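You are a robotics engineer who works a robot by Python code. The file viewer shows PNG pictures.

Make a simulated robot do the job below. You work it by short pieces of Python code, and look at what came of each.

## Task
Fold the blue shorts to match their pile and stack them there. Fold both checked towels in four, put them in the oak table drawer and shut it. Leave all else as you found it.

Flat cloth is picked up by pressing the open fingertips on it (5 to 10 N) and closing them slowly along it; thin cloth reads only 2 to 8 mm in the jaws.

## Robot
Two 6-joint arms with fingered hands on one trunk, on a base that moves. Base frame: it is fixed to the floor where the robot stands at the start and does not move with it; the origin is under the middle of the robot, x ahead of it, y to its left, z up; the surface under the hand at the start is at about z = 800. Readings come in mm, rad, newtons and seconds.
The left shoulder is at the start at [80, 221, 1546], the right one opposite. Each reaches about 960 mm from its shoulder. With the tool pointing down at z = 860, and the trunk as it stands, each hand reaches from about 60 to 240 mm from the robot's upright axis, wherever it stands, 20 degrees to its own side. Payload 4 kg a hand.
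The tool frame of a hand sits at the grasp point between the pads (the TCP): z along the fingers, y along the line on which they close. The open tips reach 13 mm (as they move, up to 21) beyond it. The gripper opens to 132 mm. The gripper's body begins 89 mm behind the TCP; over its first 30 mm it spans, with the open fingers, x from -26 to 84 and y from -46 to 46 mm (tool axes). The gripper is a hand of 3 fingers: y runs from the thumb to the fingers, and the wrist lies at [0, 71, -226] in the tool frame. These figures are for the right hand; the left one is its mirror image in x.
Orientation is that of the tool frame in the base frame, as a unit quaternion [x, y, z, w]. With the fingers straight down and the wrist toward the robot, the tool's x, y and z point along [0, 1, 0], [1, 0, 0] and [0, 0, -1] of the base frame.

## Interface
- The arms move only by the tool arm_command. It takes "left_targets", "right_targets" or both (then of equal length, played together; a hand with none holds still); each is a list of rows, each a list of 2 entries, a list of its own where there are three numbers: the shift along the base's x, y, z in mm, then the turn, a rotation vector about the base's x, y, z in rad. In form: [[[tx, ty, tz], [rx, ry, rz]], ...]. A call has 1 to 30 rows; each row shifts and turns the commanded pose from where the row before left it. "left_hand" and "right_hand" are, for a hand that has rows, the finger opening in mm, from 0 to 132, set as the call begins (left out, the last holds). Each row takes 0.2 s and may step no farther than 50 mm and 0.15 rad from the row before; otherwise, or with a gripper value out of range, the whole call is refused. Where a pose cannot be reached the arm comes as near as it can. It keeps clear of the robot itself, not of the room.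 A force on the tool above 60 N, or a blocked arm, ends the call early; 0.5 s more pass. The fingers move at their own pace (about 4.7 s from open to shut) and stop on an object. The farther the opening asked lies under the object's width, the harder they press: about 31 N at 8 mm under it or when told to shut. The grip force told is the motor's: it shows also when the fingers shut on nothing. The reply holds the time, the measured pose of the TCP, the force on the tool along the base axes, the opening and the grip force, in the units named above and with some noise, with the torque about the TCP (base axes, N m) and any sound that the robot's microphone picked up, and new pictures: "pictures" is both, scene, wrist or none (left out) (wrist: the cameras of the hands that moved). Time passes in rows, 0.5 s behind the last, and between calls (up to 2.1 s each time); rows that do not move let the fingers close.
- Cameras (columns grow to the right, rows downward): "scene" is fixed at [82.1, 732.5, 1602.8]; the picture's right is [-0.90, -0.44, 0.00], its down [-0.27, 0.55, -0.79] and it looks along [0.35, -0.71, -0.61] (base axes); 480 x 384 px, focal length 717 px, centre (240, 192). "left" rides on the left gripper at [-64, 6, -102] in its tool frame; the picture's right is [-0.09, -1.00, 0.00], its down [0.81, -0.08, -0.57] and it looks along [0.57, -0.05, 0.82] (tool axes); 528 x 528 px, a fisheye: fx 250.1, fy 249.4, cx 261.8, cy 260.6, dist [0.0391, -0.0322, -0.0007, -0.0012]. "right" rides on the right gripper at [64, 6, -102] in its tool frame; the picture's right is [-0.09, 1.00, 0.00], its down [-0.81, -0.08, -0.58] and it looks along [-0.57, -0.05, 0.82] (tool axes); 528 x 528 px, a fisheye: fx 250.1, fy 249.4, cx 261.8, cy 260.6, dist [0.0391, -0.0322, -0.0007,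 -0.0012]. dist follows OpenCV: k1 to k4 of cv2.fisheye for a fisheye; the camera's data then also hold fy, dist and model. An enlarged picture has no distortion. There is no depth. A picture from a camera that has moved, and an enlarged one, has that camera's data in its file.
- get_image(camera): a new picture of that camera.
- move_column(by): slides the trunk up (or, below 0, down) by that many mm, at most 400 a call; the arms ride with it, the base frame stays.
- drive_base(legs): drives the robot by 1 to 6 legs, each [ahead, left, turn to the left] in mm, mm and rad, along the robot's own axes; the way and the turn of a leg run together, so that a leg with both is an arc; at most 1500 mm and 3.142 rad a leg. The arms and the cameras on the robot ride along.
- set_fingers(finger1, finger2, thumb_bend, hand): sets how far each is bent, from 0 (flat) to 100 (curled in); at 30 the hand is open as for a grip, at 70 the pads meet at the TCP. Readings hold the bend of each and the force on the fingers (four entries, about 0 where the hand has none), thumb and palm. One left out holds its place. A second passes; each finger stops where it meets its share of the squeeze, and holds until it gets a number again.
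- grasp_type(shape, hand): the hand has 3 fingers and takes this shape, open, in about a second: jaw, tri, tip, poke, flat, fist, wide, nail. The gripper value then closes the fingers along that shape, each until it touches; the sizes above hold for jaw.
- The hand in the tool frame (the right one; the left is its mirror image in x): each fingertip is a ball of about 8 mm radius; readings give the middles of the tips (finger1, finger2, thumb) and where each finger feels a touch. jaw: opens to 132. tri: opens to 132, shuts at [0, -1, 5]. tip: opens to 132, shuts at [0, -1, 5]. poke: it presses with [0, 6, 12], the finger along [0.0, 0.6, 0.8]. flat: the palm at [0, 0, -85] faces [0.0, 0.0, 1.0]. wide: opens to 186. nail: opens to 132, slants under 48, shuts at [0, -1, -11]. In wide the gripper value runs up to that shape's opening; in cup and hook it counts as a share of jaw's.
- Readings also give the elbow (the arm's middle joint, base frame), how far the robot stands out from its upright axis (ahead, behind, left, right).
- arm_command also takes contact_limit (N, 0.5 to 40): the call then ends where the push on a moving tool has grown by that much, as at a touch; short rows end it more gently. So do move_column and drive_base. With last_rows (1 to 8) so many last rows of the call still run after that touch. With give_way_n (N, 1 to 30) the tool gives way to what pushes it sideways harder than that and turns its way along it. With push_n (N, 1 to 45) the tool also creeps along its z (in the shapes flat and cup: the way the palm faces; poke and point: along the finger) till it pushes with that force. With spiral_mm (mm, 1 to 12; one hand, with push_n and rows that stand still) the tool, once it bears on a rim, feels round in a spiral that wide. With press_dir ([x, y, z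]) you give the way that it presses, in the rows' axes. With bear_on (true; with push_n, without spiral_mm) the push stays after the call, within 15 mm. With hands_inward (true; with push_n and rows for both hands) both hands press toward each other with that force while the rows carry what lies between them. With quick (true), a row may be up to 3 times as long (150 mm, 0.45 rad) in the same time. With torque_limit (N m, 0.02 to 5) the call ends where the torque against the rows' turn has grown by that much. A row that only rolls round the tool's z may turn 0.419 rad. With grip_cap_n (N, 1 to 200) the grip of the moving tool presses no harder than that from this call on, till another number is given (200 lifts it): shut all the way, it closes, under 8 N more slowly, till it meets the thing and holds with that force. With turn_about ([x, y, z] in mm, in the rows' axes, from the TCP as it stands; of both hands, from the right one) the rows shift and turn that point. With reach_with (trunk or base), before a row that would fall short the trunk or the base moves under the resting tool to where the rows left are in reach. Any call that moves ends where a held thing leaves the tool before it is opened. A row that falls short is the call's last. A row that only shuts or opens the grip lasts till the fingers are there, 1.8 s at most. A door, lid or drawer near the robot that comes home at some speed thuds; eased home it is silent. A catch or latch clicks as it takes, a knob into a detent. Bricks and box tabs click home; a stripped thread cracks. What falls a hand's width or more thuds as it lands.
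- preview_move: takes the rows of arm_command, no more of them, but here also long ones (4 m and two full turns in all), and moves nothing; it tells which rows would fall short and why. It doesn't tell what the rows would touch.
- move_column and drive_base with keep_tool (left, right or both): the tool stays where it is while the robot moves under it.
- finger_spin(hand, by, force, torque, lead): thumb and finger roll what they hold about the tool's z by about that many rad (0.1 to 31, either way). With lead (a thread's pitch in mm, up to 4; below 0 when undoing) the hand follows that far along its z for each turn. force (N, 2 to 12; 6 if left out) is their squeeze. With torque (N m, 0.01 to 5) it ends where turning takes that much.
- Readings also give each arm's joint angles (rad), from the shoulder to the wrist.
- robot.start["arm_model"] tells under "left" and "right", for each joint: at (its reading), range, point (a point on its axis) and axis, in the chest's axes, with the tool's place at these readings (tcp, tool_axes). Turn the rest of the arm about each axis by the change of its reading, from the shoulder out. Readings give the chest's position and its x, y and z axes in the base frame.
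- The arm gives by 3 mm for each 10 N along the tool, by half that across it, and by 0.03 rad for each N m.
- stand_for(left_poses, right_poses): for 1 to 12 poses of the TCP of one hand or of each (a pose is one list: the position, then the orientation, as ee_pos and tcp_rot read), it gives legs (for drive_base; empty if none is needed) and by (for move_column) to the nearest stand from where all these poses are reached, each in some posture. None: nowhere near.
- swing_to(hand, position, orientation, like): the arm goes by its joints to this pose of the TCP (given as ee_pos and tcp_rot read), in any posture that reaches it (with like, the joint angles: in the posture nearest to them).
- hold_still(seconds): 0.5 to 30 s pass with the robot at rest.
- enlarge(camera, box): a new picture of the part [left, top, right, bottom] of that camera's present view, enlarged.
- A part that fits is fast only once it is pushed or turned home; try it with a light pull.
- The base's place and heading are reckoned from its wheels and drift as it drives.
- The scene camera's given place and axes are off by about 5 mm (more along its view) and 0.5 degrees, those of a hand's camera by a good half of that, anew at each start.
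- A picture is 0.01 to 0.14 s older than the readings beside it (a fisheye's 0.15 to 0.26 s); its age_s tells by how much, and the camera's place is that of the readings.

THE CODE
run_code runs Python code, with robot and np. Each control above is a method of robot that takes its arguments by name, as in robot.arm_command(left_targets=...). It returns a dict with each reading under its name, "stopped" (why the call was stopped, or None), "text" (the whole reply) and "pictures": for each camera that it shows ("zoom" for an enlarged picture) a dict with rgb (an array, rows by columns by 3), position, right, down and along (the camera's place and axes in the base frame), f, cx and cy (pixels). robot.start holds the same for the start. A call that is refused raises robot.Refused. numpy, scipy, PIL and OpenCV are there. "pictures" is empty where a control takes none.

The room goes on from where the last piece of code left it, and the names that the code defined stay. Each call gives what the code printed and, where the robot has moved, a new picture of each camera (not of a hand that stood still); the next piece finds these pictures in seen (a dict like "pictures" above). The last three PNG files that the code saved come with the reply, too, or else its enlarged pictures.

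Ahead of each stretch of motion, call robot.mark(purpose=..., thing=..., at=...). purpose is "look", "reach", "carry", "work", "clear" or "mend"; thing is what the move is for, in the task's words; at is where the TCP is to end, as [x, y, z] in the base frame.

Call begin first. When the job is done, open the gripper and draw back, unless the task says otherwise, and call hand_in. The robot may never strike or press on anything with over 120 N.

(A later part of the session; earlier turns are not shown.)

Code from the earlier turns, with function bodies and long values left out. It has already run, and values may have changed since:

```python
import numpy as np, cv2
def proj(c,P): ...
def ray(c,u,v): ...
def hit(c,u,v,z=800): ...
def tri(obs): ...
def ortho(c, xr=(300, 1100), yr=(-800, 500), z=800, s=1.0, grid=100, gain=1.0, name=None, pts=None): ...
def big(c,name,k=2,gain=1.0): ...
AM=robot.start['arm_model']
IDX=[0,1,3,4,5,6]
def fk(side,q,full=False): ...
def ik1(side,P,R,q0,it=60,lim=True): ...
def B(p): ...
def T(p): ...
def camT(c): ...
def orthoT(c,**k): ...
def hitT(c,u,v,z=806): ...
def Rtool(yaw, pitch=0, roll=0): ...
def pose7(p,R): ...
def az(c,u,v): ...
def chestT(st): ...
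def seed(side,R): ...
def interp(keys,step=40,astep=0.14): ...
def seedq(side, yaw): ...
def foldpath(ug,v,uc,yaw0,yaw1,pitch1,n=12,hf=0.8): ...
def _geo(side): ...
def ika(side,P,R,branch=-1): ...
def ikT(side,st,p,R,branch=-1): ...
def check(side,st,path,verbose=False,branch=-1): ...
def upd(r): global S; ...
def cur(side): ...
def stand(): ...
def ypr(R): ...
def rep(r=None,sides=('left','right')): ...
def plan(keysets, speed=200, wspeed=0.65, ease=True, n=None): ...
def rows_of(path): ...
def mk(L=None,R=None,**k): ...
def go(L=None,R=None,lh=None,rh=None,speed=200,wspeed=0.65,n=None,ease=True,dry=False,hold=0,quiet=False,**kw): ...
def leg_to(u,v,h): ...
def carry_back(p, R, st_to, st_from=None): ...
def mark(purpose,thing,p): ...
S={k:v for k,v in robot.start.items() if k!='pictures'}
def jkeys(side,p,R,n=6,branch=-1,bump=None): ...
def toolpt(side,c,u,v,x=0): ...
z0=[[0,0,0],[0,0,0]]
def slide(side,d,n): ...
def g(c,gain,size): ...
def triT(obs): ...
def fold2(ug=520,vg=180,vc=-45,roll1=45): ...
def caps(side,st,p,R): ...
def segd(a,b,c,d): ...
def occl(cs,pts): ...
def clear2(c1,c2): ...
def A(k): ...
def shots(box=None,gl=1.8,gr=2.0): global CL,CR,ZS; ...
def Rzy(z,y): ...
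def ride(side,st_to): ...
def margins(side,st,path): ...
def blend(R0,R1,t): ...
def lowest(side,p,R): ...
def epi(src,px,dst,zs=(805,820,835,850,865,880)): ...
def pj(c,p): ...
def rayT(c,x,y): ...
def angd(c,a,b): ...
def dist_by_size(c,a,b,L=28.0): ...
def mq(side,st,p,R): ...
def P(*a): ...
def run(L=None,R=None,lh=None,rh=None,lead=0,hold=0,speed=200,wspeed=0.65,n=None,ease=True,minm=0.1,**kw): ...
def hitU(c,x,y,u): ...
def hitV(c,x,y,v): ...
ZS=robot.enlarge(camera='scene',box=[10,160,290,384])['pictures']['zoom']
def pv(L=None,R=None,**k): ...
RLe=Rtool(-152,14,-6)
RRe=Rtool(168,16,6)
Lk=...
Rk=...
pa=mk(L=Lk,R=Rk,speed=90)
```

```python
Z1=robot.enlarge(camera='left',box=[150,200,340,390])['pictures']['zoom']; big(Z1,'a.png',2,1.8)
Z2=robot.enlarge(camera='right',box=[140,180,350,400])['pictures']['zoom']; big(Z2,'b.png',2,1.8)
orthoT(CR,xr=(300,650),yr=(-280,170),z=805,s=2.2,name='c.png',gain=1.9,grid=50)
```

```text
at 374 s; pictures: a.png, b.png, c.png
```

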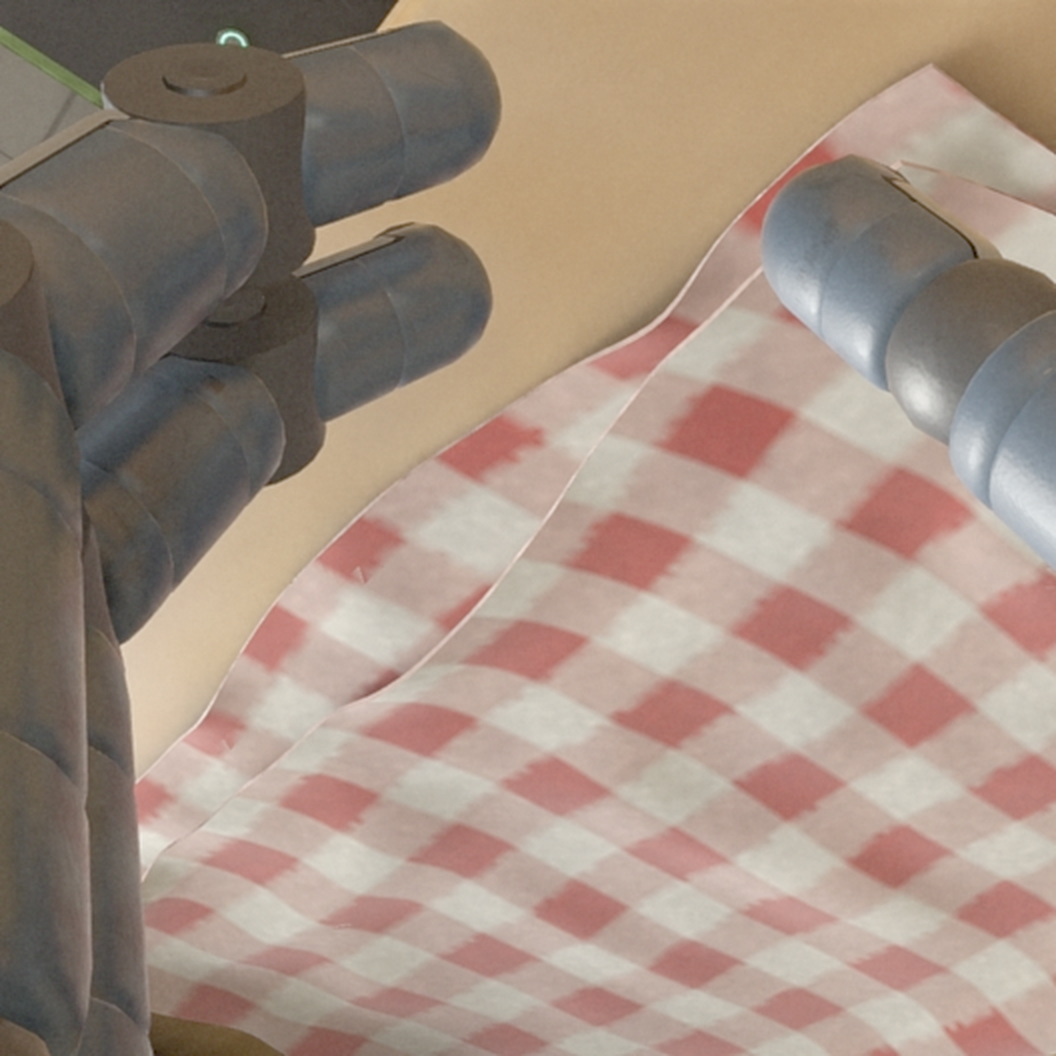

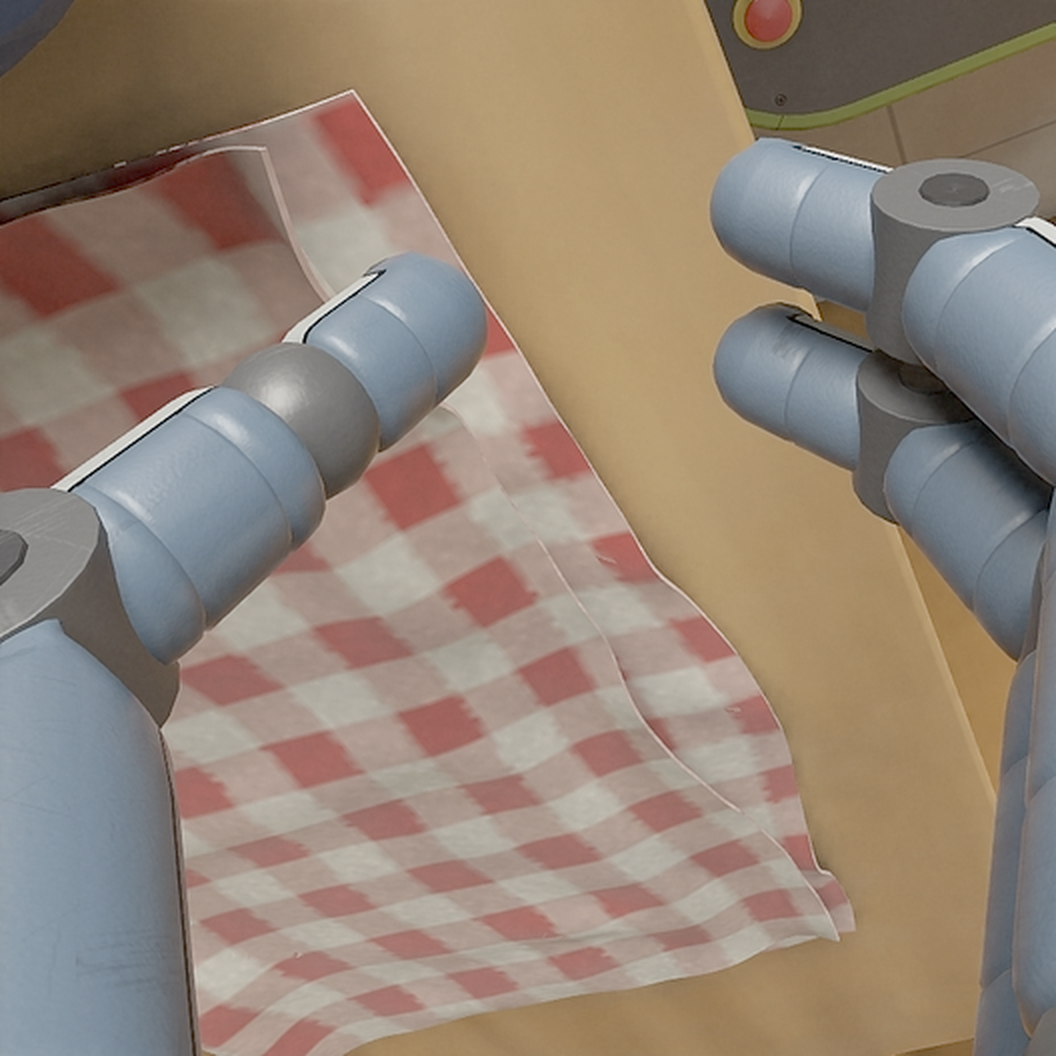

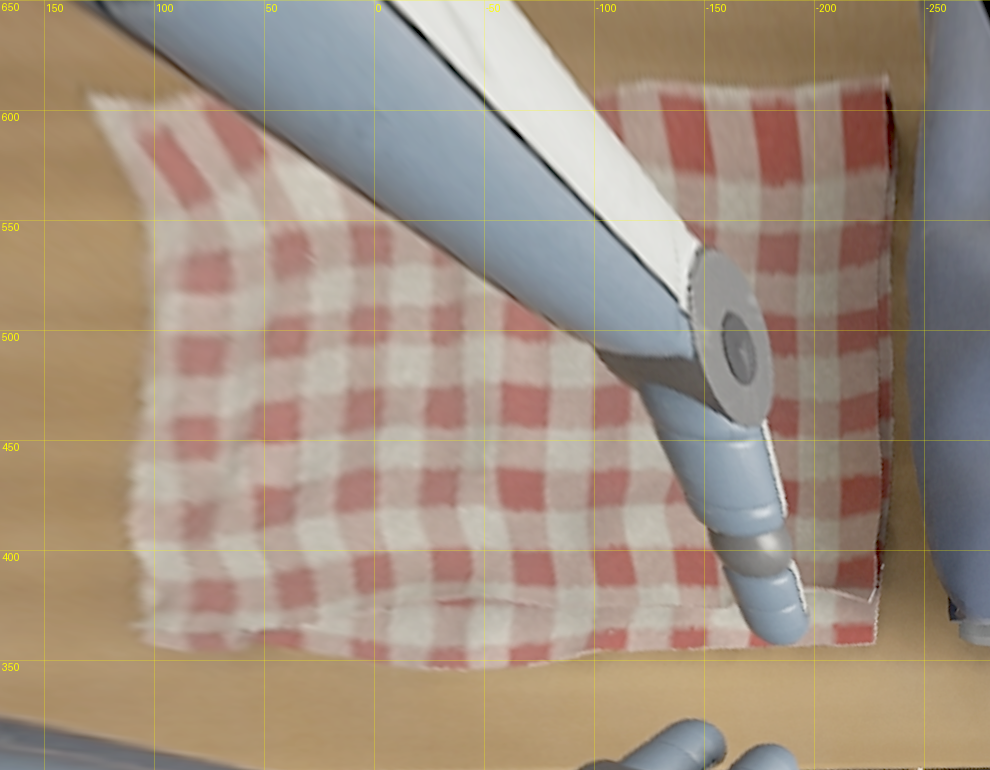

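```python
import itertools
Sc=robot.enlarge(camera='scene',box=[320,195,410,285])['pictures']['zoom']; big(Sc,'a.png',2,1.5)
Z3=robot.enlarge(camera='right',box=[190,0,330,150])['pictures']['zoom']; big(Z3,'b.png',2,1.8)
def mg(side,st,p,R):
    q,D,el,wr,e=ikT(side,st,np.array(p,float),R)
    rg=np.array(AM[side]['range']); M=np.minimum(q-rg[:,0],rg[:,1]-q)[IDX]; M[2]=rg[3,1]-q[3]
    return M.min(),D,abs(q[5]),el,e
res=[]
pn,pf=P(388,-55,816),P(583,-55,818)
for far in ('left','right'):
  near='right' if far=='left' else 'left'
  for su,sv,sh,sz in itertools.product((-20,50),(-30,-100,-170,-240,-310),(-20,0,20,35),(1360,1475)):
    st=(su,sv,sh,sz)
    F=[(y,mg(far,st,pf,Rtool(y,0,0))) for y in (-110,-90,90,110)]; F=[(y,m) for y,m in F if m[0]>0.2 and m[1]<712]
    N=[(y,mg(near,st,pn,Rtool(y,0,0))) for y in (-110,-90,90,110)]; N=[(y,m) for y,m in N if m[0]>0.2 and m[1]<712]
    for (yf,mf),(yn,mn) in itertools.product(F,N):
        c=clear2(caps(far,st,pf,Rtool(yf,0,0)),caps(near,st,pn,Rtool(yn,0,0)))
        if c>15: res.append((round(c),far,st,yf,yn,round(mf[0],2),round(mn[0],2),round(mf[1])))
res.sort(key=lambda x:-x[0]); print(len(res))
for far in ('left','right'):
    for x in [x for x in res if x[1]==far and x[2][2]==0][:14]: print(x)
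    print()
```

```text
451
(75, 'left', (-20, -30, 0, 1475), 90, -110, np.float64(0.87), np.float64(0.84), 701)
(75, 'left', (-20, -30, 0, 1475), 110, -110, np.float64(1.02), np.float64(0.84), 684)
(75, 'left', (-20, -100, 0, 1475), 90, -110, np.float64(0.75), np.float64(0.67), 687)
(75, 'left', (50, -30, 0, 1475), 90, -110, np.float64(0.78), np.float64(0.75), 650)
(73, 'left', (50, -30, 0, 1475), 110, -110, np.float64(0.89), np.float64(0.75), 635)
(68, 'left', (50, -100, 0, 1475), 90, -110, np.float64(0.67), np.float64(0.53), 635)
(67, 'left', (-20, -30, 0, 1475), 90, -90, np.float64(0.87), np.float64(0.71), 701)
(67, 'left', (-20, -30, 0, 1475), 110, -90, np.float64(1.02), np.float64(0.71), 684)
(67, 'left', (-20, -100, 0, 1475), 90, -90, np.float64(0.75), np.float64(0.82), 687)
(67, 'left', (50, -30, 0, 1475), 90, -90, np.float64(0.78), np.float64(0.77), 650)
(67, 'left', (50, -30, 0, 1475), 110, -90, np.float64(0.89), np.float64(0.77), 635)
(67, 'left', (50, -100, 0, 1475), 90, -90, np.float64(0.67), np.float64(0.88), 635)
(62, 'left', (-20, -100, 0, 1475), 110, -110, np.float64(0.94), np.float64(0.67), 669)
(60, 'left', (-20, -100, 0, 1475), 110, -90, np.float64(0.94), np.float64(0.82), 669)

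(75, 'right', (-20, -30, 0, 1475), -90, 110, np.float64(0.78), np.float64(0.72), 690)
(75, 'right', (-20, -100, 0, 1475), -110, 110, np.float64(1.0), np.float64(0.9), 690)
(75, 'right', (-20, -100, 0, 1475), -90, 110, np.float64(0.92), np.float64(0.9), 707)
(75, 'right', (-20, -170, 0, 1360), -90, 110, np.float64(0.71), np.float64(0.51), 668)
(75, 'right', (-20, -240, 0, 1360), -110, 110, np.float64(0.63), np.float64(0.38), 683)
(75, 'right', (-20, -240, 0, 1360), -90, 110, np.float64(0.87), np.float64(0.38), 698)
(75, 'right', (50, -100, 0, 1475), -110, 110, np.float64(0.86), np.float64(0.76), 641)
(75, 'right', (50, -100, 0, 1475), -90, 110, np.float64(0.82), np.float64(0.76), 656)
(75, 'right', (50, -170, 0, 1360), -90, 110, np.float64(0.65), np.float64(0.38), 614)
(75, 'right', (50, -170, 0, 1475), -110, 110, np.float64(0.76), np.float64(0.72), 666)
(75, 'right', (50, -170, 0, 1475), -90, 110, np.float64(0.94), np.float64(0.72), 681)
(75, 'right', (50, -240, 0, 1360), -110, 110, np.float64(0.49), np.float64(0.38), 633)
(75, 'right', (50, -240, 0, 1360), -90, 110, np.float64(0.76), np.float64(0.38), 648)
(75, 'right', (50, -240, 0, 1475), -110, 110, np.float64(0.71), np.float64(0.65), 698)
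at 374 s; pictures: a.png, b.png
```

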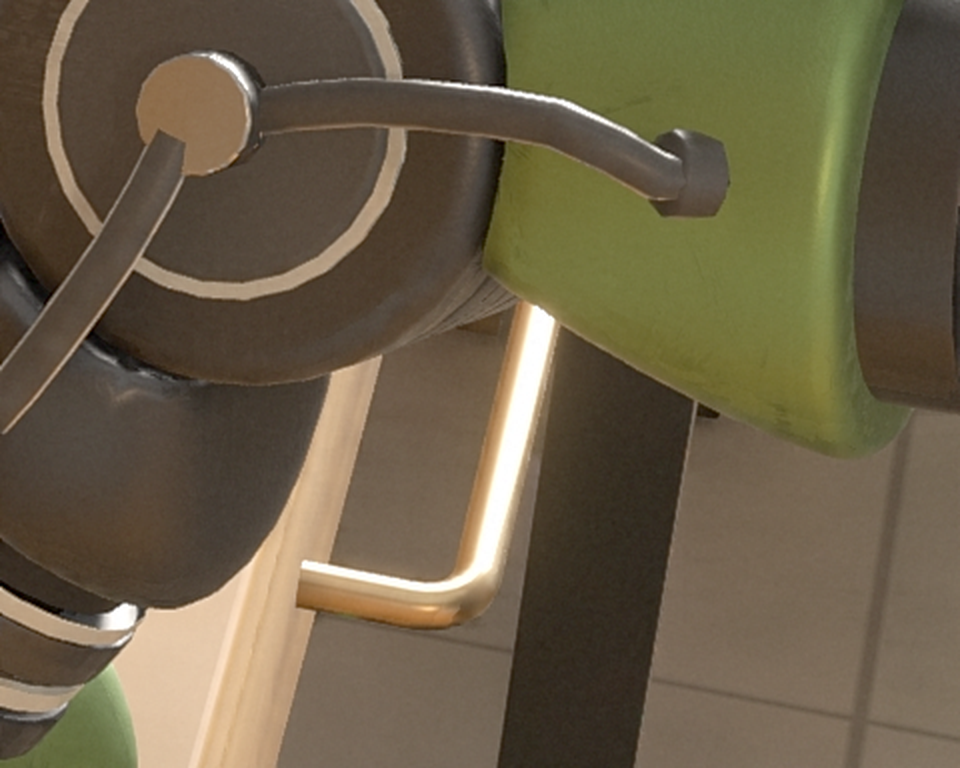

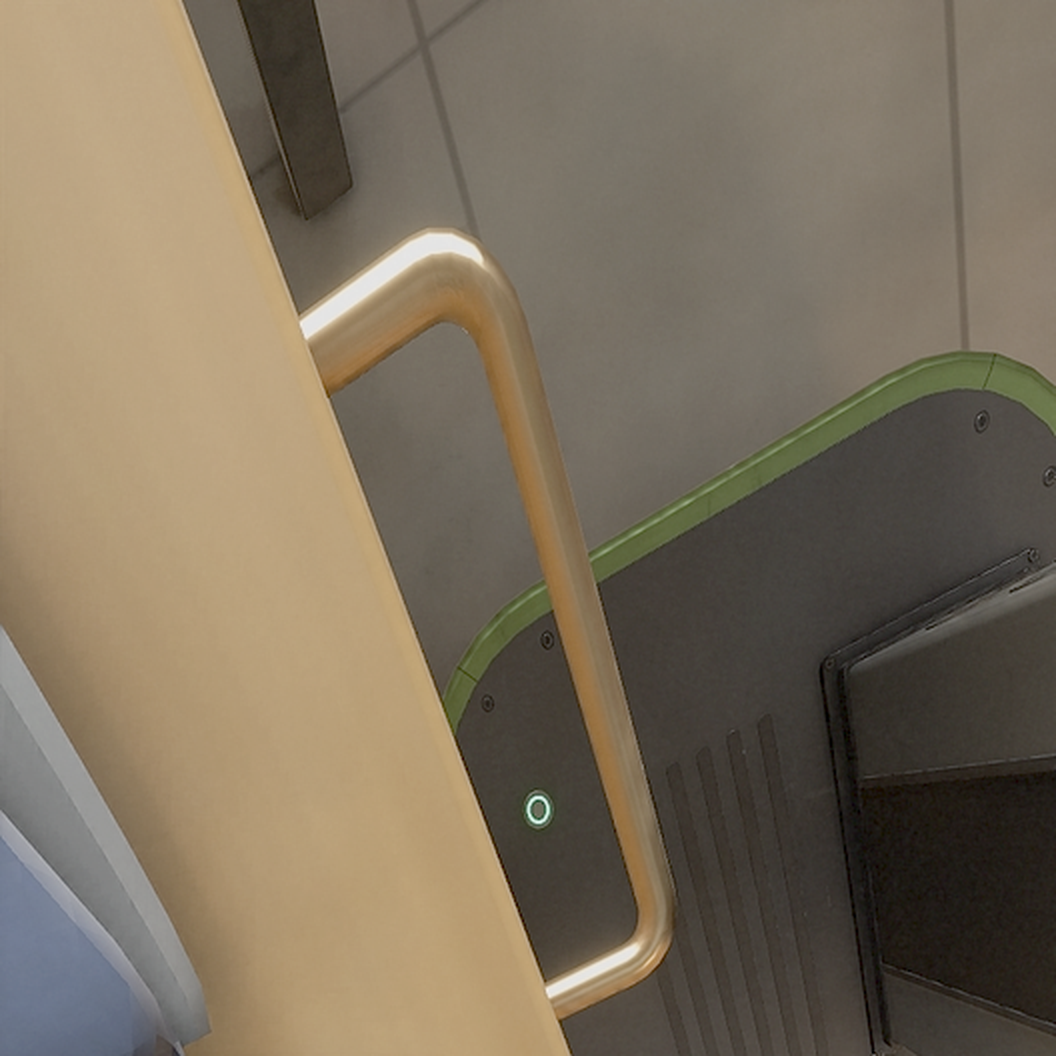

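```python
print('near corner',*triT([(Z3,648/2,948/2),(Sc,468/2,592/2)]))
for z in (720,726,732): print(z,[np.round(hitT(Z3,x/2,y/2,z),1) for x,y in [(470,278),(648,948),(570,600),(548,600),(597,590)]])
print('table edge',[np.round(hitT(Z3,x/2,y/2,790),1) for x,y in [(180,0),(375,510),(570,1050)]])
print('column foot',*triT([(CR,728/2,308/2),(CL,346/2,199/2)]),*triT([(CR,668/2,143/2),(CL,265/2,342/2)]))
print('estop',*triT([(CR,592/2,355/2),(CL,462/2,277/2)]))
```

```text
near corner [ 266.3 -236.6  732.8] [6.1 6.1]
720 [array([ 270. , -349.5,  720. ]), array([ 270.8, -233.9,  720. ]), array([ 267.3, -303.5,  720. ]), array([ 271.8, -305.3,  720. ]), array([ 261.3, -302.7,  720. ])]
726 [array([ 270.7, -347.6,  726. ]), array([ 271.6, -234.8,  726. ]), array([ 268.2, -302.7,  726. ]), array([ 272.6, -304.5,  726. ]), array([ 262.3, -302. ,  726. ])]
732 [array([ 271.5, -345.8,  732. ]), array([ 272.3, -235.8,  732. ]), array([ 269., -302.,  732.]), array([ 273.3, -303.7,  732. ]), array([ 263.2, -301.3,  732. ])]
table edge [array([ 302.3, -357.3,  790. ]), array([ 300.7, -314.2,  790. ]), array([ 300. , -233.9,  790. ])]
column foot [ 45.   -8.1 261.1] [5. 5.] [  56.3 -267.   265.6] [2.5 2.5]
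estop [256.5  -4.  254.1] [3.4 3.4]
at 374 s; pictures: none, as the robot has not moved
```

```python
SS=robot.get_image(camera='scene')['pictures']['scene']
for px in [(800,768),(870,440),(958,85)]: 
    p=hitV(SS,*px,-312+125); print(np.round(p), 'rel axis',round(p[0]-201.8))
for px in [(338,200),(200,232),(100,255),(10,288)]:
    p=hitV(CL,*px,-133.5+122); print('L',np.round(p),'rel',round(p[0]-106.6))
for px in [(728,305),(850,385),(950,445),(1040,500)]:
    p=hitV(CR,*px,-133.5+122); print('R',np.round(p),'rel',round(p[0]-106.6))
print([k for k in S if 'stand' in k], [S[k] for k in S if 'stand' in k])
```

```text
[ 159. -187.  500.] rel axis -42
[ 160. -187.  899.] rel axis -42
[ 153. -187. 1196.] rel axis -49
L [ 46. -12. 275.] rel -61
L [ 65. -12. 609.] rel -42
L [ 57. -12. 718.] rel -49
L [ 52. -12. 795.] rel -55
R [ 37. -12. 258.] rel -69
R [ 37. -12. 571.] rel -70
R [ 16. -12. 702.] rel -90
R [-11. -12. 795.] rel -118
['stands out'] [[290.0, 290.0, 320.0, 450.0]]
at 374 s; pictures: none, as the robot has not moved
```

```python
for x in [x for x in res if (x[1]=='left' and x[3]<0) or (x[1]=='right' and x[3]>0)][:16]: print(x)
S2=(-20.,-75.,0.,1474.7)
a,b=np.radians(20),np.radians(14)
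Rh=Rzy((np.cos(a)*np.cos(b),np.cos(a)*np.sin(b),-np.sin(a)),(0,0,1))
for u in (228,271,120,-30,-60): 
    m=mq('right',S2,(u,-292,729),Rh); print(u,m)
```

```text
(51, 'right', (50, -240, 20, 1475), 110, 110, np.float64(0.4), np.float64(0.67), 709)
(51, 'right', (50, -310, 35, 1475), 110, 110, np.float64(0.33), np.float64(0.55), 704)
(47, 'right', (50, -240, 35, 1475), 110, 110, np.float64(0.24), np.float64(0.66), 661)
(45, 'right', (-20, -240, 35, 1475), 110, 110, np.float64(0.39), np.float64(0.7), 697)
(42, 'right', (-20, -170, 20, 1475), 110, 110, np.float64(0.49), np.float64(0.79), 708)
(40, 'left', (50, -30, 0, 1475), -90, -110, np.float64(0.32), np.float64(0.75), 701)
(40, 'right', (-20, -170, 35, 1475), 90, 110, np.float64(0.21), np.float64(0.8), 677)
(40, 'right', (50, -100, 0, 1475), 90, 110, np.float64(0.36), np.float64(0.76), 712)
(38, 'right', (50, -170, 20, 1475), 110, 110, np.float64(0.31), np.float64(0.8), 668)
(36, 'right', (-20, -100, 20, 1475), 90, 110, np.float64(0.3), np.float64(0.9), 693)
(36, 'right', (50, -240, 20, 1475), 110, 90, np.float64(0.4), np.float64(0.44), 709)
(36, 'right', (50, -240, 35, 1475), 110, 90, np.float64(0.24), np.float64(0.44), 661)
(36, 'right', (50, -310, 35, 1475), 110, 90, np.float64(0.33), np.float64(0.34), 704)
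(34, 'right', (-20, -240, 35, 1475), 110, 90, np.float64(0.39), np.float64(0.49), 697)
(32, 'right', (50, -100, 0, 1475), 110, 110, np.float64(0.46), np.float64(0.76), 694)
(31, 'left', (50, -30, 0, 1475), -90, -90, np.float64(0.32), np.float64(0.77), 701)
228 (np.float64(0.03), 1, array([ 1.84, -0.58,  1.37,  0.51, -1.12, -2.39]), [np.float64(604.0), array([ 105., -128., 1141.]), array([  49., -335.,  872.]), np.float64(4.0)])
271 (np.float64(0.58), 2, array([ 0.9 , -0.57,  1.37,  0.76, -0.72, -1.71]), [np.float64(604.0), array([ -46., -164., 1138.]), array([  90., -336.,  873.]), np.float64(2.0)])
120 (np.float64(-0.95), 1, array([ 2.81, -0.42,  1.31,  0.04, -1.41, -3.08]), [np.float64(616.0), array([ 171., -259., 1117.]), array([ -58., -337.,  872.]), np.float64(5.0)])
-30 (np.float64(-1.13), 1, array([ 2.99, -0.07,  1.03, -0.05, -1.48,  3.06]), [np.float64(662.0), array([  48., -299., 1098.]), array([-208., -337.,  871.]), np.float64(5.0)])
-60 (np.float64(-1.14), 1, array([ 3.01,  0.01,  0.93, -0.06, -1.47,  3.05]), [np.float64(675.0), array([  16., -303., 1100.]), array([-238., -337.,  870.]), np.float64(5.0)])
at 374 s; pictures: none, as the robot has not moved
```

```python
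S2=(-160.,-100.,0.,1474.7)
Rh=Rzy((np.sin(np.radians(74)),0,-np.cos(np.radians(74))),(0,0,1))
r0=ride('right',S2); print(np.round(r0[0]))
Rk=[r0,(P(130,-235,850),Rtool(90,20,0)),(P(190,-280,795),Rtool(30,52,0)),(P(228,-292,742),Rh)]
pa=plan({'right':Rk},wspeed=0.7); print(len(pa['right']),check('right',S2,pa['right']))
print(np.round([ikT('right',S2,*a)[0][IDX] for a in pa['right'][::2]],2))
print(mq('right',S2,(274,-292,727),Rh))
print(mq('left',S2,*ride('left',S2)))
```

```text
[  55. -175.  866.]
25 D 417..613 margin 0.17 (j5@10) jump 0.19 elz 1119 elu -225..-156 elv -473..-353
[[-1.11 -0.57  2.12 -0.64 -1.42 -1.67]
 [-1.08 -0.57  2.11 -0.69 -1.49 -1.5 ]
 [-1.04 -0.56  2.09 -0.72 -1.58 -1.29]
 [-0.99 -0.54  2.06 -0.74 -1.67 -1.08]
 [-0.93 -0.5   2.02 -0.73 -1.76 -0.87]
 [-0.87 -0.46  1.97 -0.7  -1.84 -0.67]
 [-0.77 -0.5   1.97 -0.63 -1.74 -0.45]
 [-0.68 -0.53  1.94 -0.56 -1.59 -0.23]
 [-0.6  -0.55  1.88 -0.51 -1.43 -0.  ]
 [-0.54 -0.54  1.8  -0.47 -1.26  0.23]
 [-0.45 -0.54  1.69 -0.43 -0.98  0.39]
 [-0.32 -0.5   1.51 -0.41 -0.62  0.5 ]
 [-0.26 -0.44  1.32 -0.45 -0.33  0.64]]
(np.float64(0.84), 2, array([-0.19, -0.31,  1.18, -0.35, -0.31,  0.49]), [np.float64(638.0), array([-157., -336., 1106.]), array([  77., -292.,  857.]), np.float64(0.0)])
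(np.float64(0.34), 2, array([-0.17, -0.81,  2.22, -0.52, -0.96, -2.16]), [np.float64(390.0), array([-323.,  161., 1189.]), array([   3.,  105., 1095.]), np.float64(0.0)])
at 374 s; pictures: none, as the robot has not moved
```

```python
mark('reach','oak table drawer',[274,-292,728])
r=upd(robot.drive_base(legs=[leg_to(-160,-100,0)])); print(r['stopped'],stand())
Rk=[(P(130,-235,850),Rtool(90,20,0)),(P(188,-280,795),Rtool(30,52,0)),(P(226,-292,742),Rh)]
print(pv(R=Rk,wspeed=0.72))
r=run(R=Rk,rh=30,wspeed=0.72)
shots([70,160,420,384],2.0,2.2)
```

```text
None (np.float64(-160.22417287800047), np.float64(-101.3452733261923), np.float64(0.5840571943024876), 1474.7)
['every row is in reach']
plan right 23 D 416..612 margin 0.17 (j5@10) jump 0.20 elz 1120 elu -224..-151 elv -477..-356
  | right joints allow a turn about the tool's z of: [0.0, -2.094]
right [ 227.1 -292.2  741.8] [ 0.1 74.   0.6] F [-0.5  0.1  1.7] gap 30.3 grip 0.1 ff [0.1, 0.1, 0.1, 0.0, 0.0, 0.1] q [-0.27 -0.44  1.32 -0.48 -0.34  0.68]
stand [-160.1 -101.4    0.6 1474.7] t 381.2
at 381 s; pictures: scene, right, left, a.png, b.png, c.png
```

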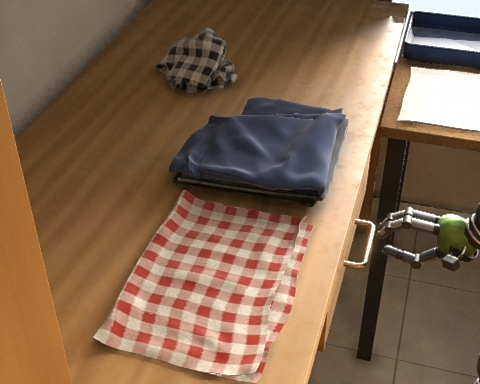

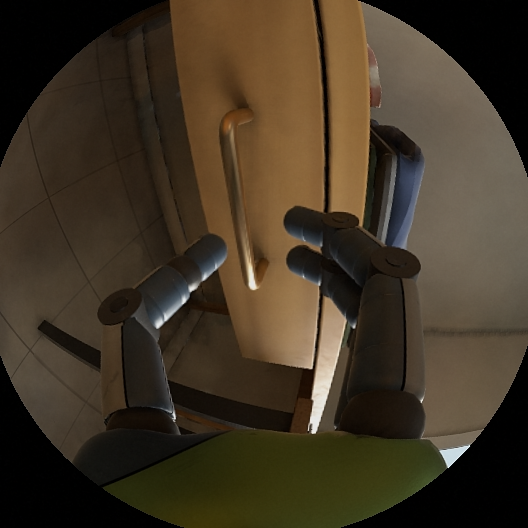

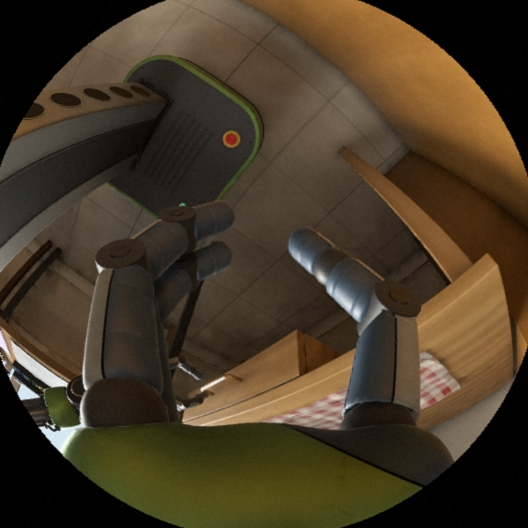

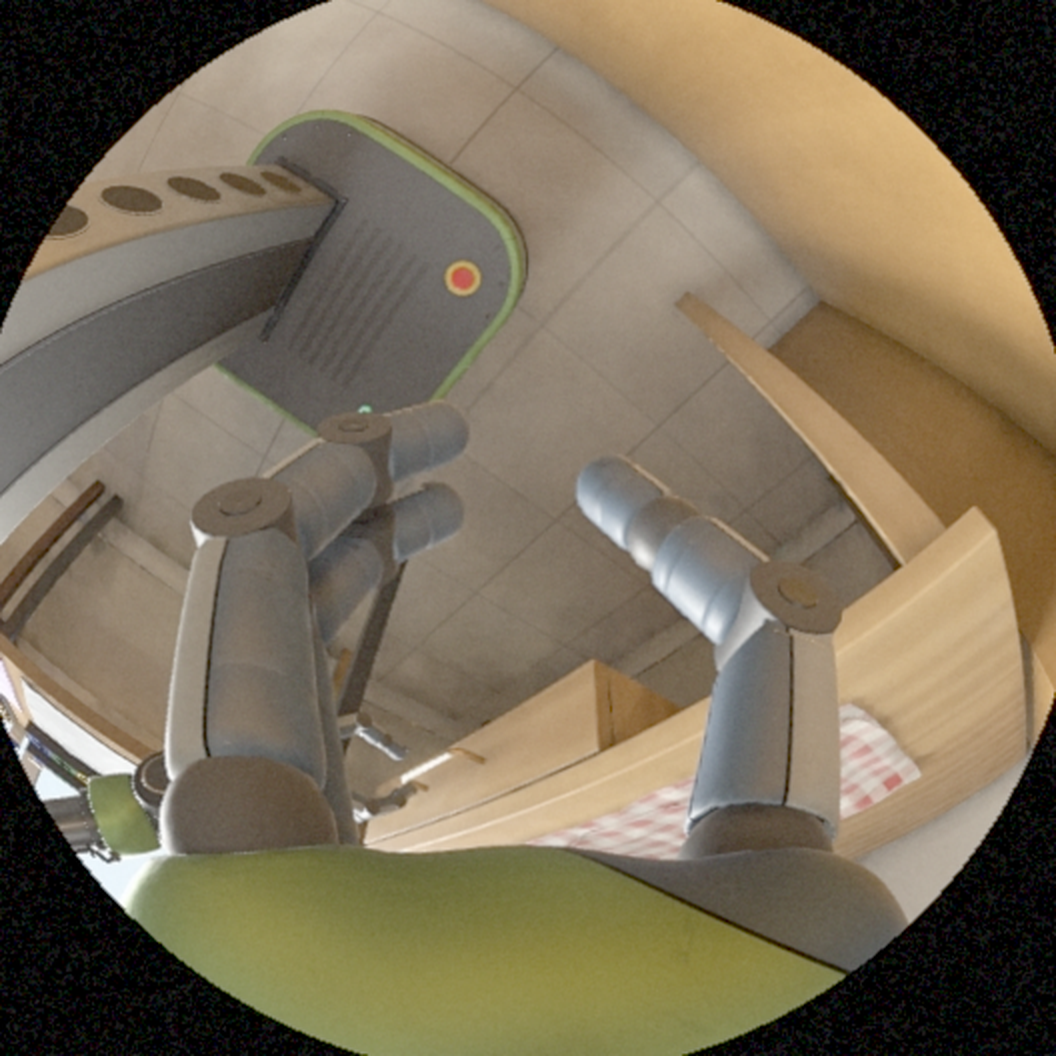

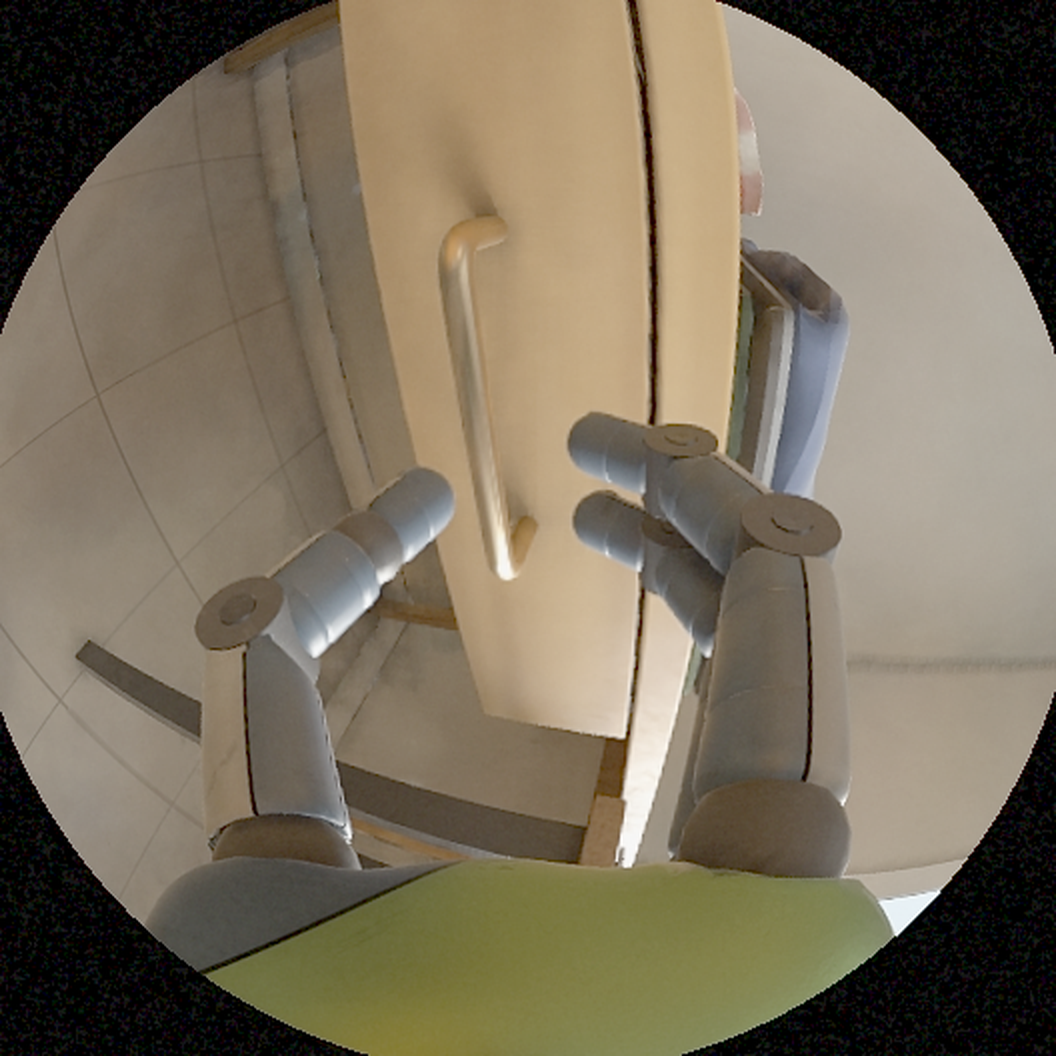

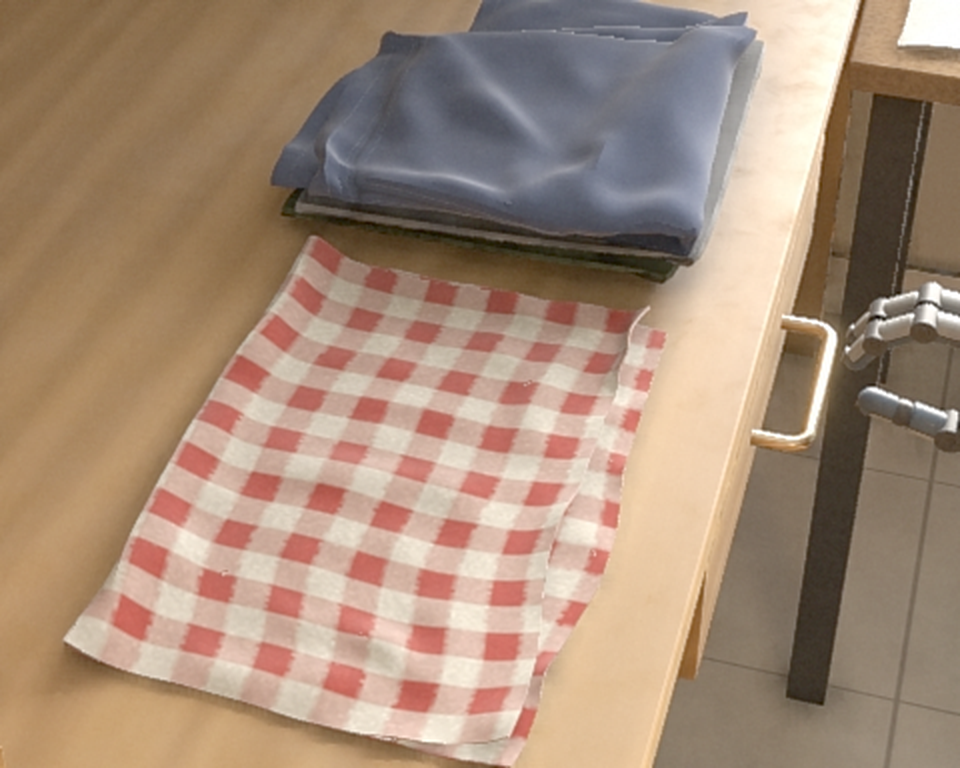

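```python
print('L corner',*triT([(Z3,648/2,948/2),(CR,457/2,243/2)]))
print('R corner',*triT([(Z3,470/2,278/2),(CR,508/2,566/2)]))
for u in (268,):
    print([np.round(hitU(CR,x,y,u),1) for x,y in [(457,290),(472,400),(497,530)]])
for u in (298,302): print(u,'roots',[np.round(hitU(CR,x,y,u),1) for x,y in [(497,230),(528,527)]],'front',[np.round(hitU(CR,x,y,u)) for x,y in [(485,712),(626,738),(380,290),(648,290),(738,290)]],[np.round(hitU(CL,x,y,u)) for x,y in [(594,660),(600,752)]])
print('root',*triT([(CR,497/2,230/2),(CL,482/2,760/2)]))
```

```text
L corner [ 270.1 -233.6  714.8] [0.6 0.6]
R corner [ 269.2 -351.   716.9] [0.6 0.6]
[array([ 268. , -248. ,  713.7]), array([ 268. , -283.2,  713.4]), array([ 268. , -333.8,  715.3])]
298 roots [array([ 298. , -232.5,  717.5]), array([ 298. , -353.7,  716.8])] front [array([ 298., -512.,  672.]), array([ 298., -514.,  767.]), array([ 298., -249.,  669.]), array([ 298., -255.,  766.]), array([ 298., -253.,  795.])] [array([298., -71., 666.]), array([298., -69., 767.])]
302 roots [array([ 302. , -232.6,  716.1]), array([ 302. , -356.7,  715.4])] front [array([ 302., -519.,  670.]), array([ 302., -520.,  767.]), array([ 302., -250.,  666.]), array([ 302., -255.,  766.]), array([ 302., -254.,  796.])] [array([302., -75., 662.]), array([302., -73., 764.])]
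root [ 290.1 -232.2  719.8] [0.4 0.4]
at 381 s; pictures: none, as the robot has not moved
```

```python
mark('reach','oak table drawer',[273,-292,714])
r=run(R=[(P(246,-292,723),Rh),(P(273,-292,714),Rh)],speed=70,contact_limit=8)
if not r['stopped']:
    r=upd(robot.arm_command(right_targets=[z0]*6,right_hand=0)); rep(r,['right'])
shots([70,160,420,384],2.0,2.2)
```

```text
plan right 5 D 613..650 margin 0.71 (j2@0) jump 0.06 elz 1104 elu -200..-145 elv -355..-335
  | right joints allow a turn about the tool's z of: [0.0, -1.571]
right [ 272.5 -292.1  714.1] [-0.4 73.9 -0.8] F [-1.1  0.3  2.1] gap 30.3 grip 0.1 ff [0.1, 0.0, 0.0, 0.0, 0.0, 0.0] q [-0.2  -0.29  1.11 -0.45 -0.27  0.62]
stand [-160.1 -101.4    0.6 1474.7] t 383.9
  | right joints allow a turn about the tool's z of: [0.0, -1.571]
right [ 273.2 -292.   713.7] [-0.4 73.9 -0.8] F [-0.2 -0.1  1.8] gap 0.0 grip 31.1 ff [0.0, 0.0, 0.1, 0.0, 0.1, 0.0] q [-0.2  -0.29  1.11 -0.45 -0.27  0.62]
stand [-160.1 -101.4    0.6 1474.7] t 386.2
at 386 s; pictures: scene, right, a.png, b.png, c.png
```

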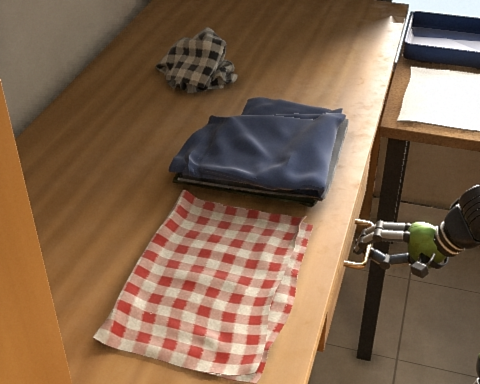

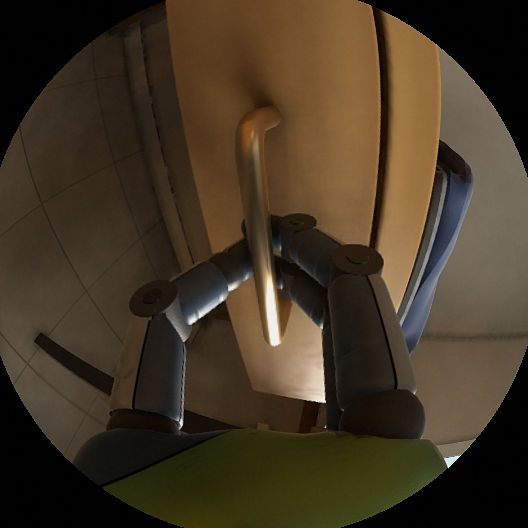

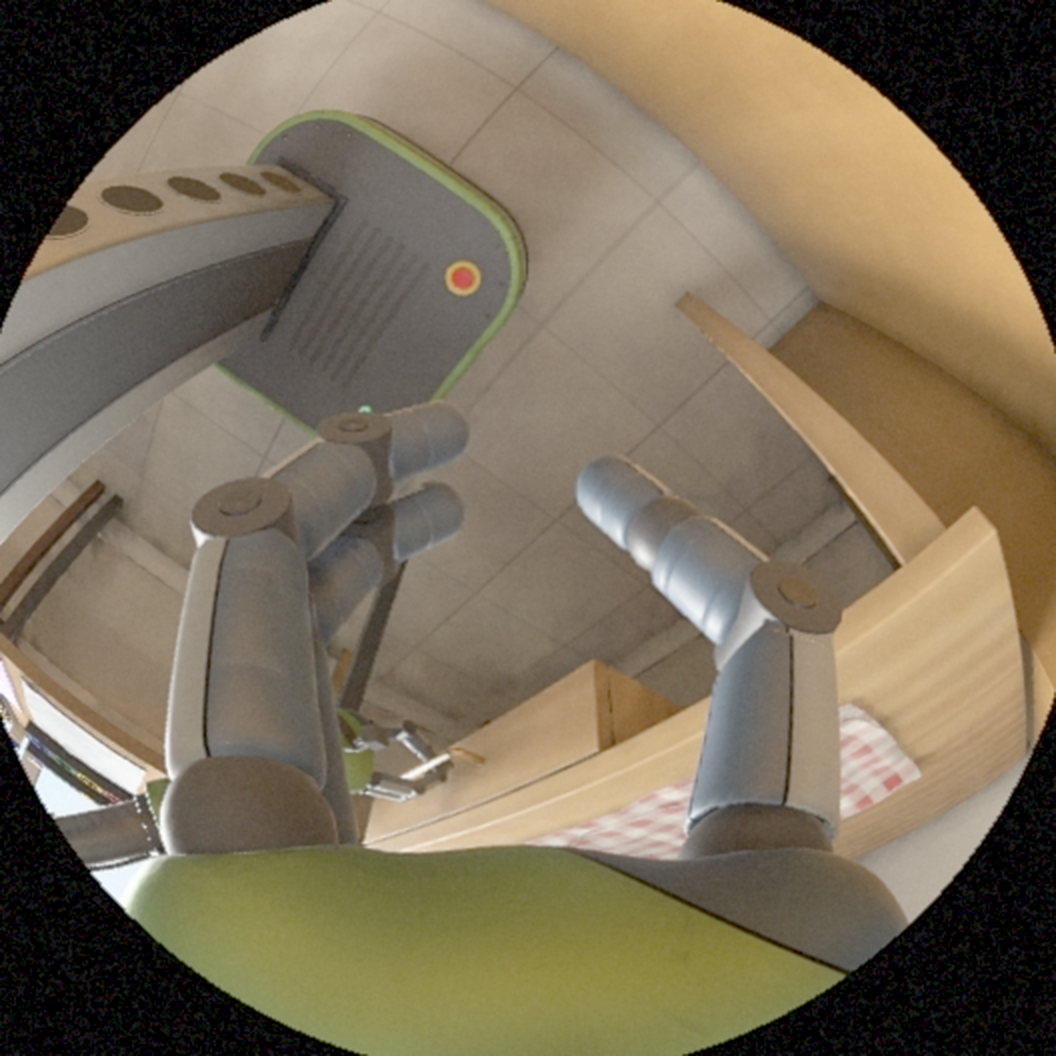

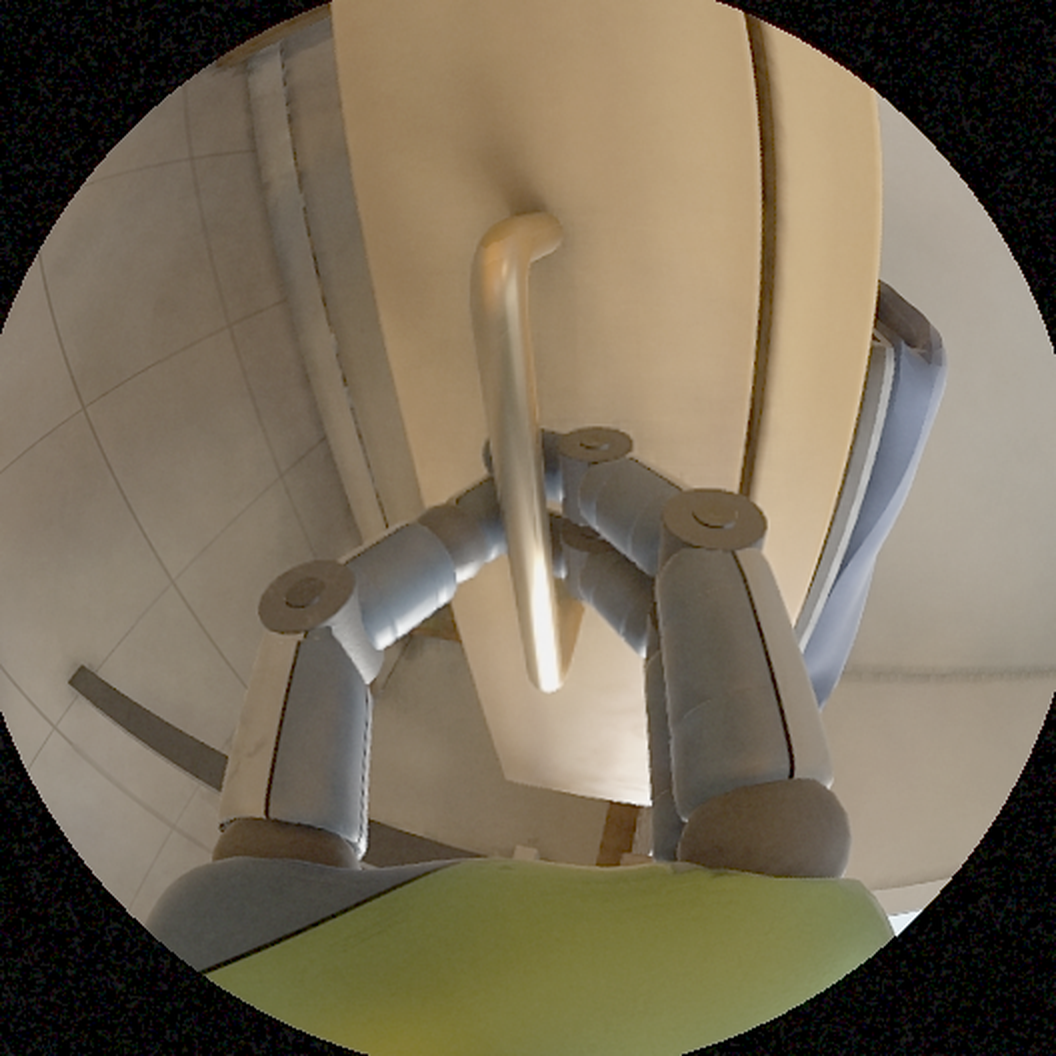

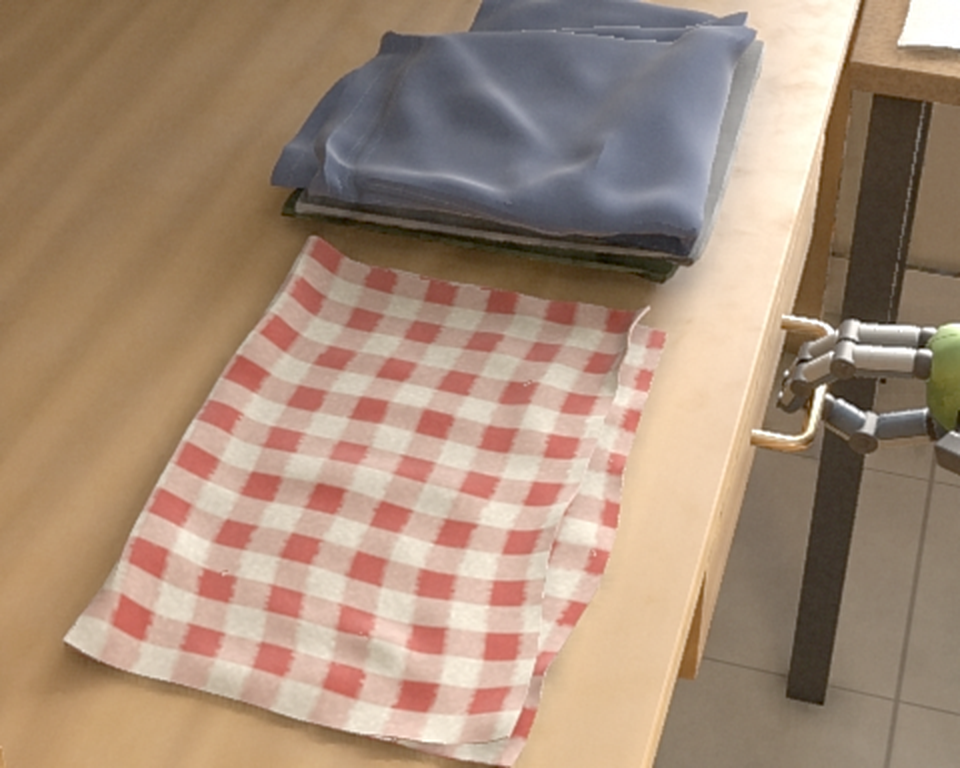

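```python
mark('work','oak table drawer',[-25,-292,714])
r=run(R=[(P(240,-292,714),None)],n=4,ease=False,contact_limit=35)
print(r['text'][:600])
```

```text
plan right 4 D 642..649 margin 0.80 (j2@4) jump 0.05 elz 1104 elu -169..-145 elv -345..-335
  | right joints allow a turn about the tool's z of: [0.0, -1.571]
right [ 244.4 -292.1  714.2] [-0.6 74.  -1. ] F [ 8.4 -0.8  1.1] gap 0.0 grip 31.4 ff [0.0, 0.1, 0.0, 0.0, 0.0, 0.1] q [-0.25 -0.35  1.15 -0.57 -0.27  0.77]
stand [-160.1 -101.4    0.6 1474.7] t 388.1
time_s: 388.1
left_ee_pos: [30.1, 140.7, 865.6]
left_tcp_rot: [0.921, -0.389, 0.001, 0.029]
left_force: [0.2, 0.4, -0.7]
left_torque: [-0.06, 0.02, 0.02]
left_finger_gap: 26.9
left_grip_force: 0.1
left_shape: jaw
left_bend: [62.0, 62.0, 62.0]
left_finger forces: [0.0, 0.0, 0.0, 0.0, 0.0, 0.0]
left_fingertips: [[-12.8, 22.0, 5.2], [11.6, 22.1, 6.0], [0.4, -22.8, 3.9]]
left_joint angles: [-0.164, -0.819, 0.0, 2.217, -0.513, -0.953, -2.166]
left_elbow: [-347.0, 100.0, 1191.0]
right_ee_pos: [289.3, -247.8, 714.2]
right_tcp_rot: [0.518, 0.608, 0.459, 0.39]
right_force: [8.4, 0.6, 1.1]
right_torque:
at 388 s; pictures: scene, right
```

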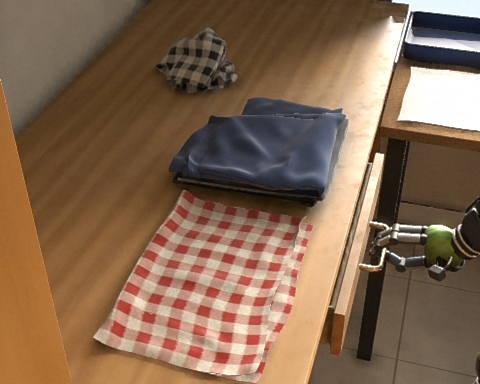

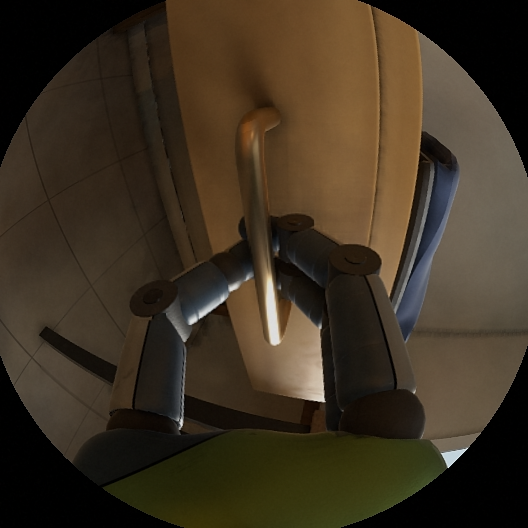

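```python
CL=robot.get_image(camera='left')['pictures']['left']
print([np.round(hitT(CL,x/2,y/2,0)) for x,y in [(470,0),(555,48),(695,160),(785,270),(818,297),(420,5),(200,120),(100,490),(120,500)]])
print('base outline',[np.round(hitT(CL,x/2,y/2,255)) for x,y in [(330,112),(420,150),(520,240),(450,400),(250,160)]])
orthoT(CL,xr=(-1300,500),yr=(-1000,600),z=0,s=0.55,name='a.png',gain=2.0,grid=200)
```

```text
[array([-376.,  423.,    0.]), array([-185.,  427.,    0.]), array([140., 432.,   0.]), array([414., 418.,   0.]), array([506., 440.,   0.]), array([-446.,  366.,    0.]), array([-726.,  -50.,    0.]), array([ -659., -1207.,     0.]), array([ -568., -1181.,     0.])]
base outline [array([-322.,  118.,  255.]), array([-174.,  139.,  255.]), array([ 13., 121., 255.]), array([  84., -134.,  255.]), array([-396.,   -3.,  255.])]
at 388 s; pictures: a.png
```

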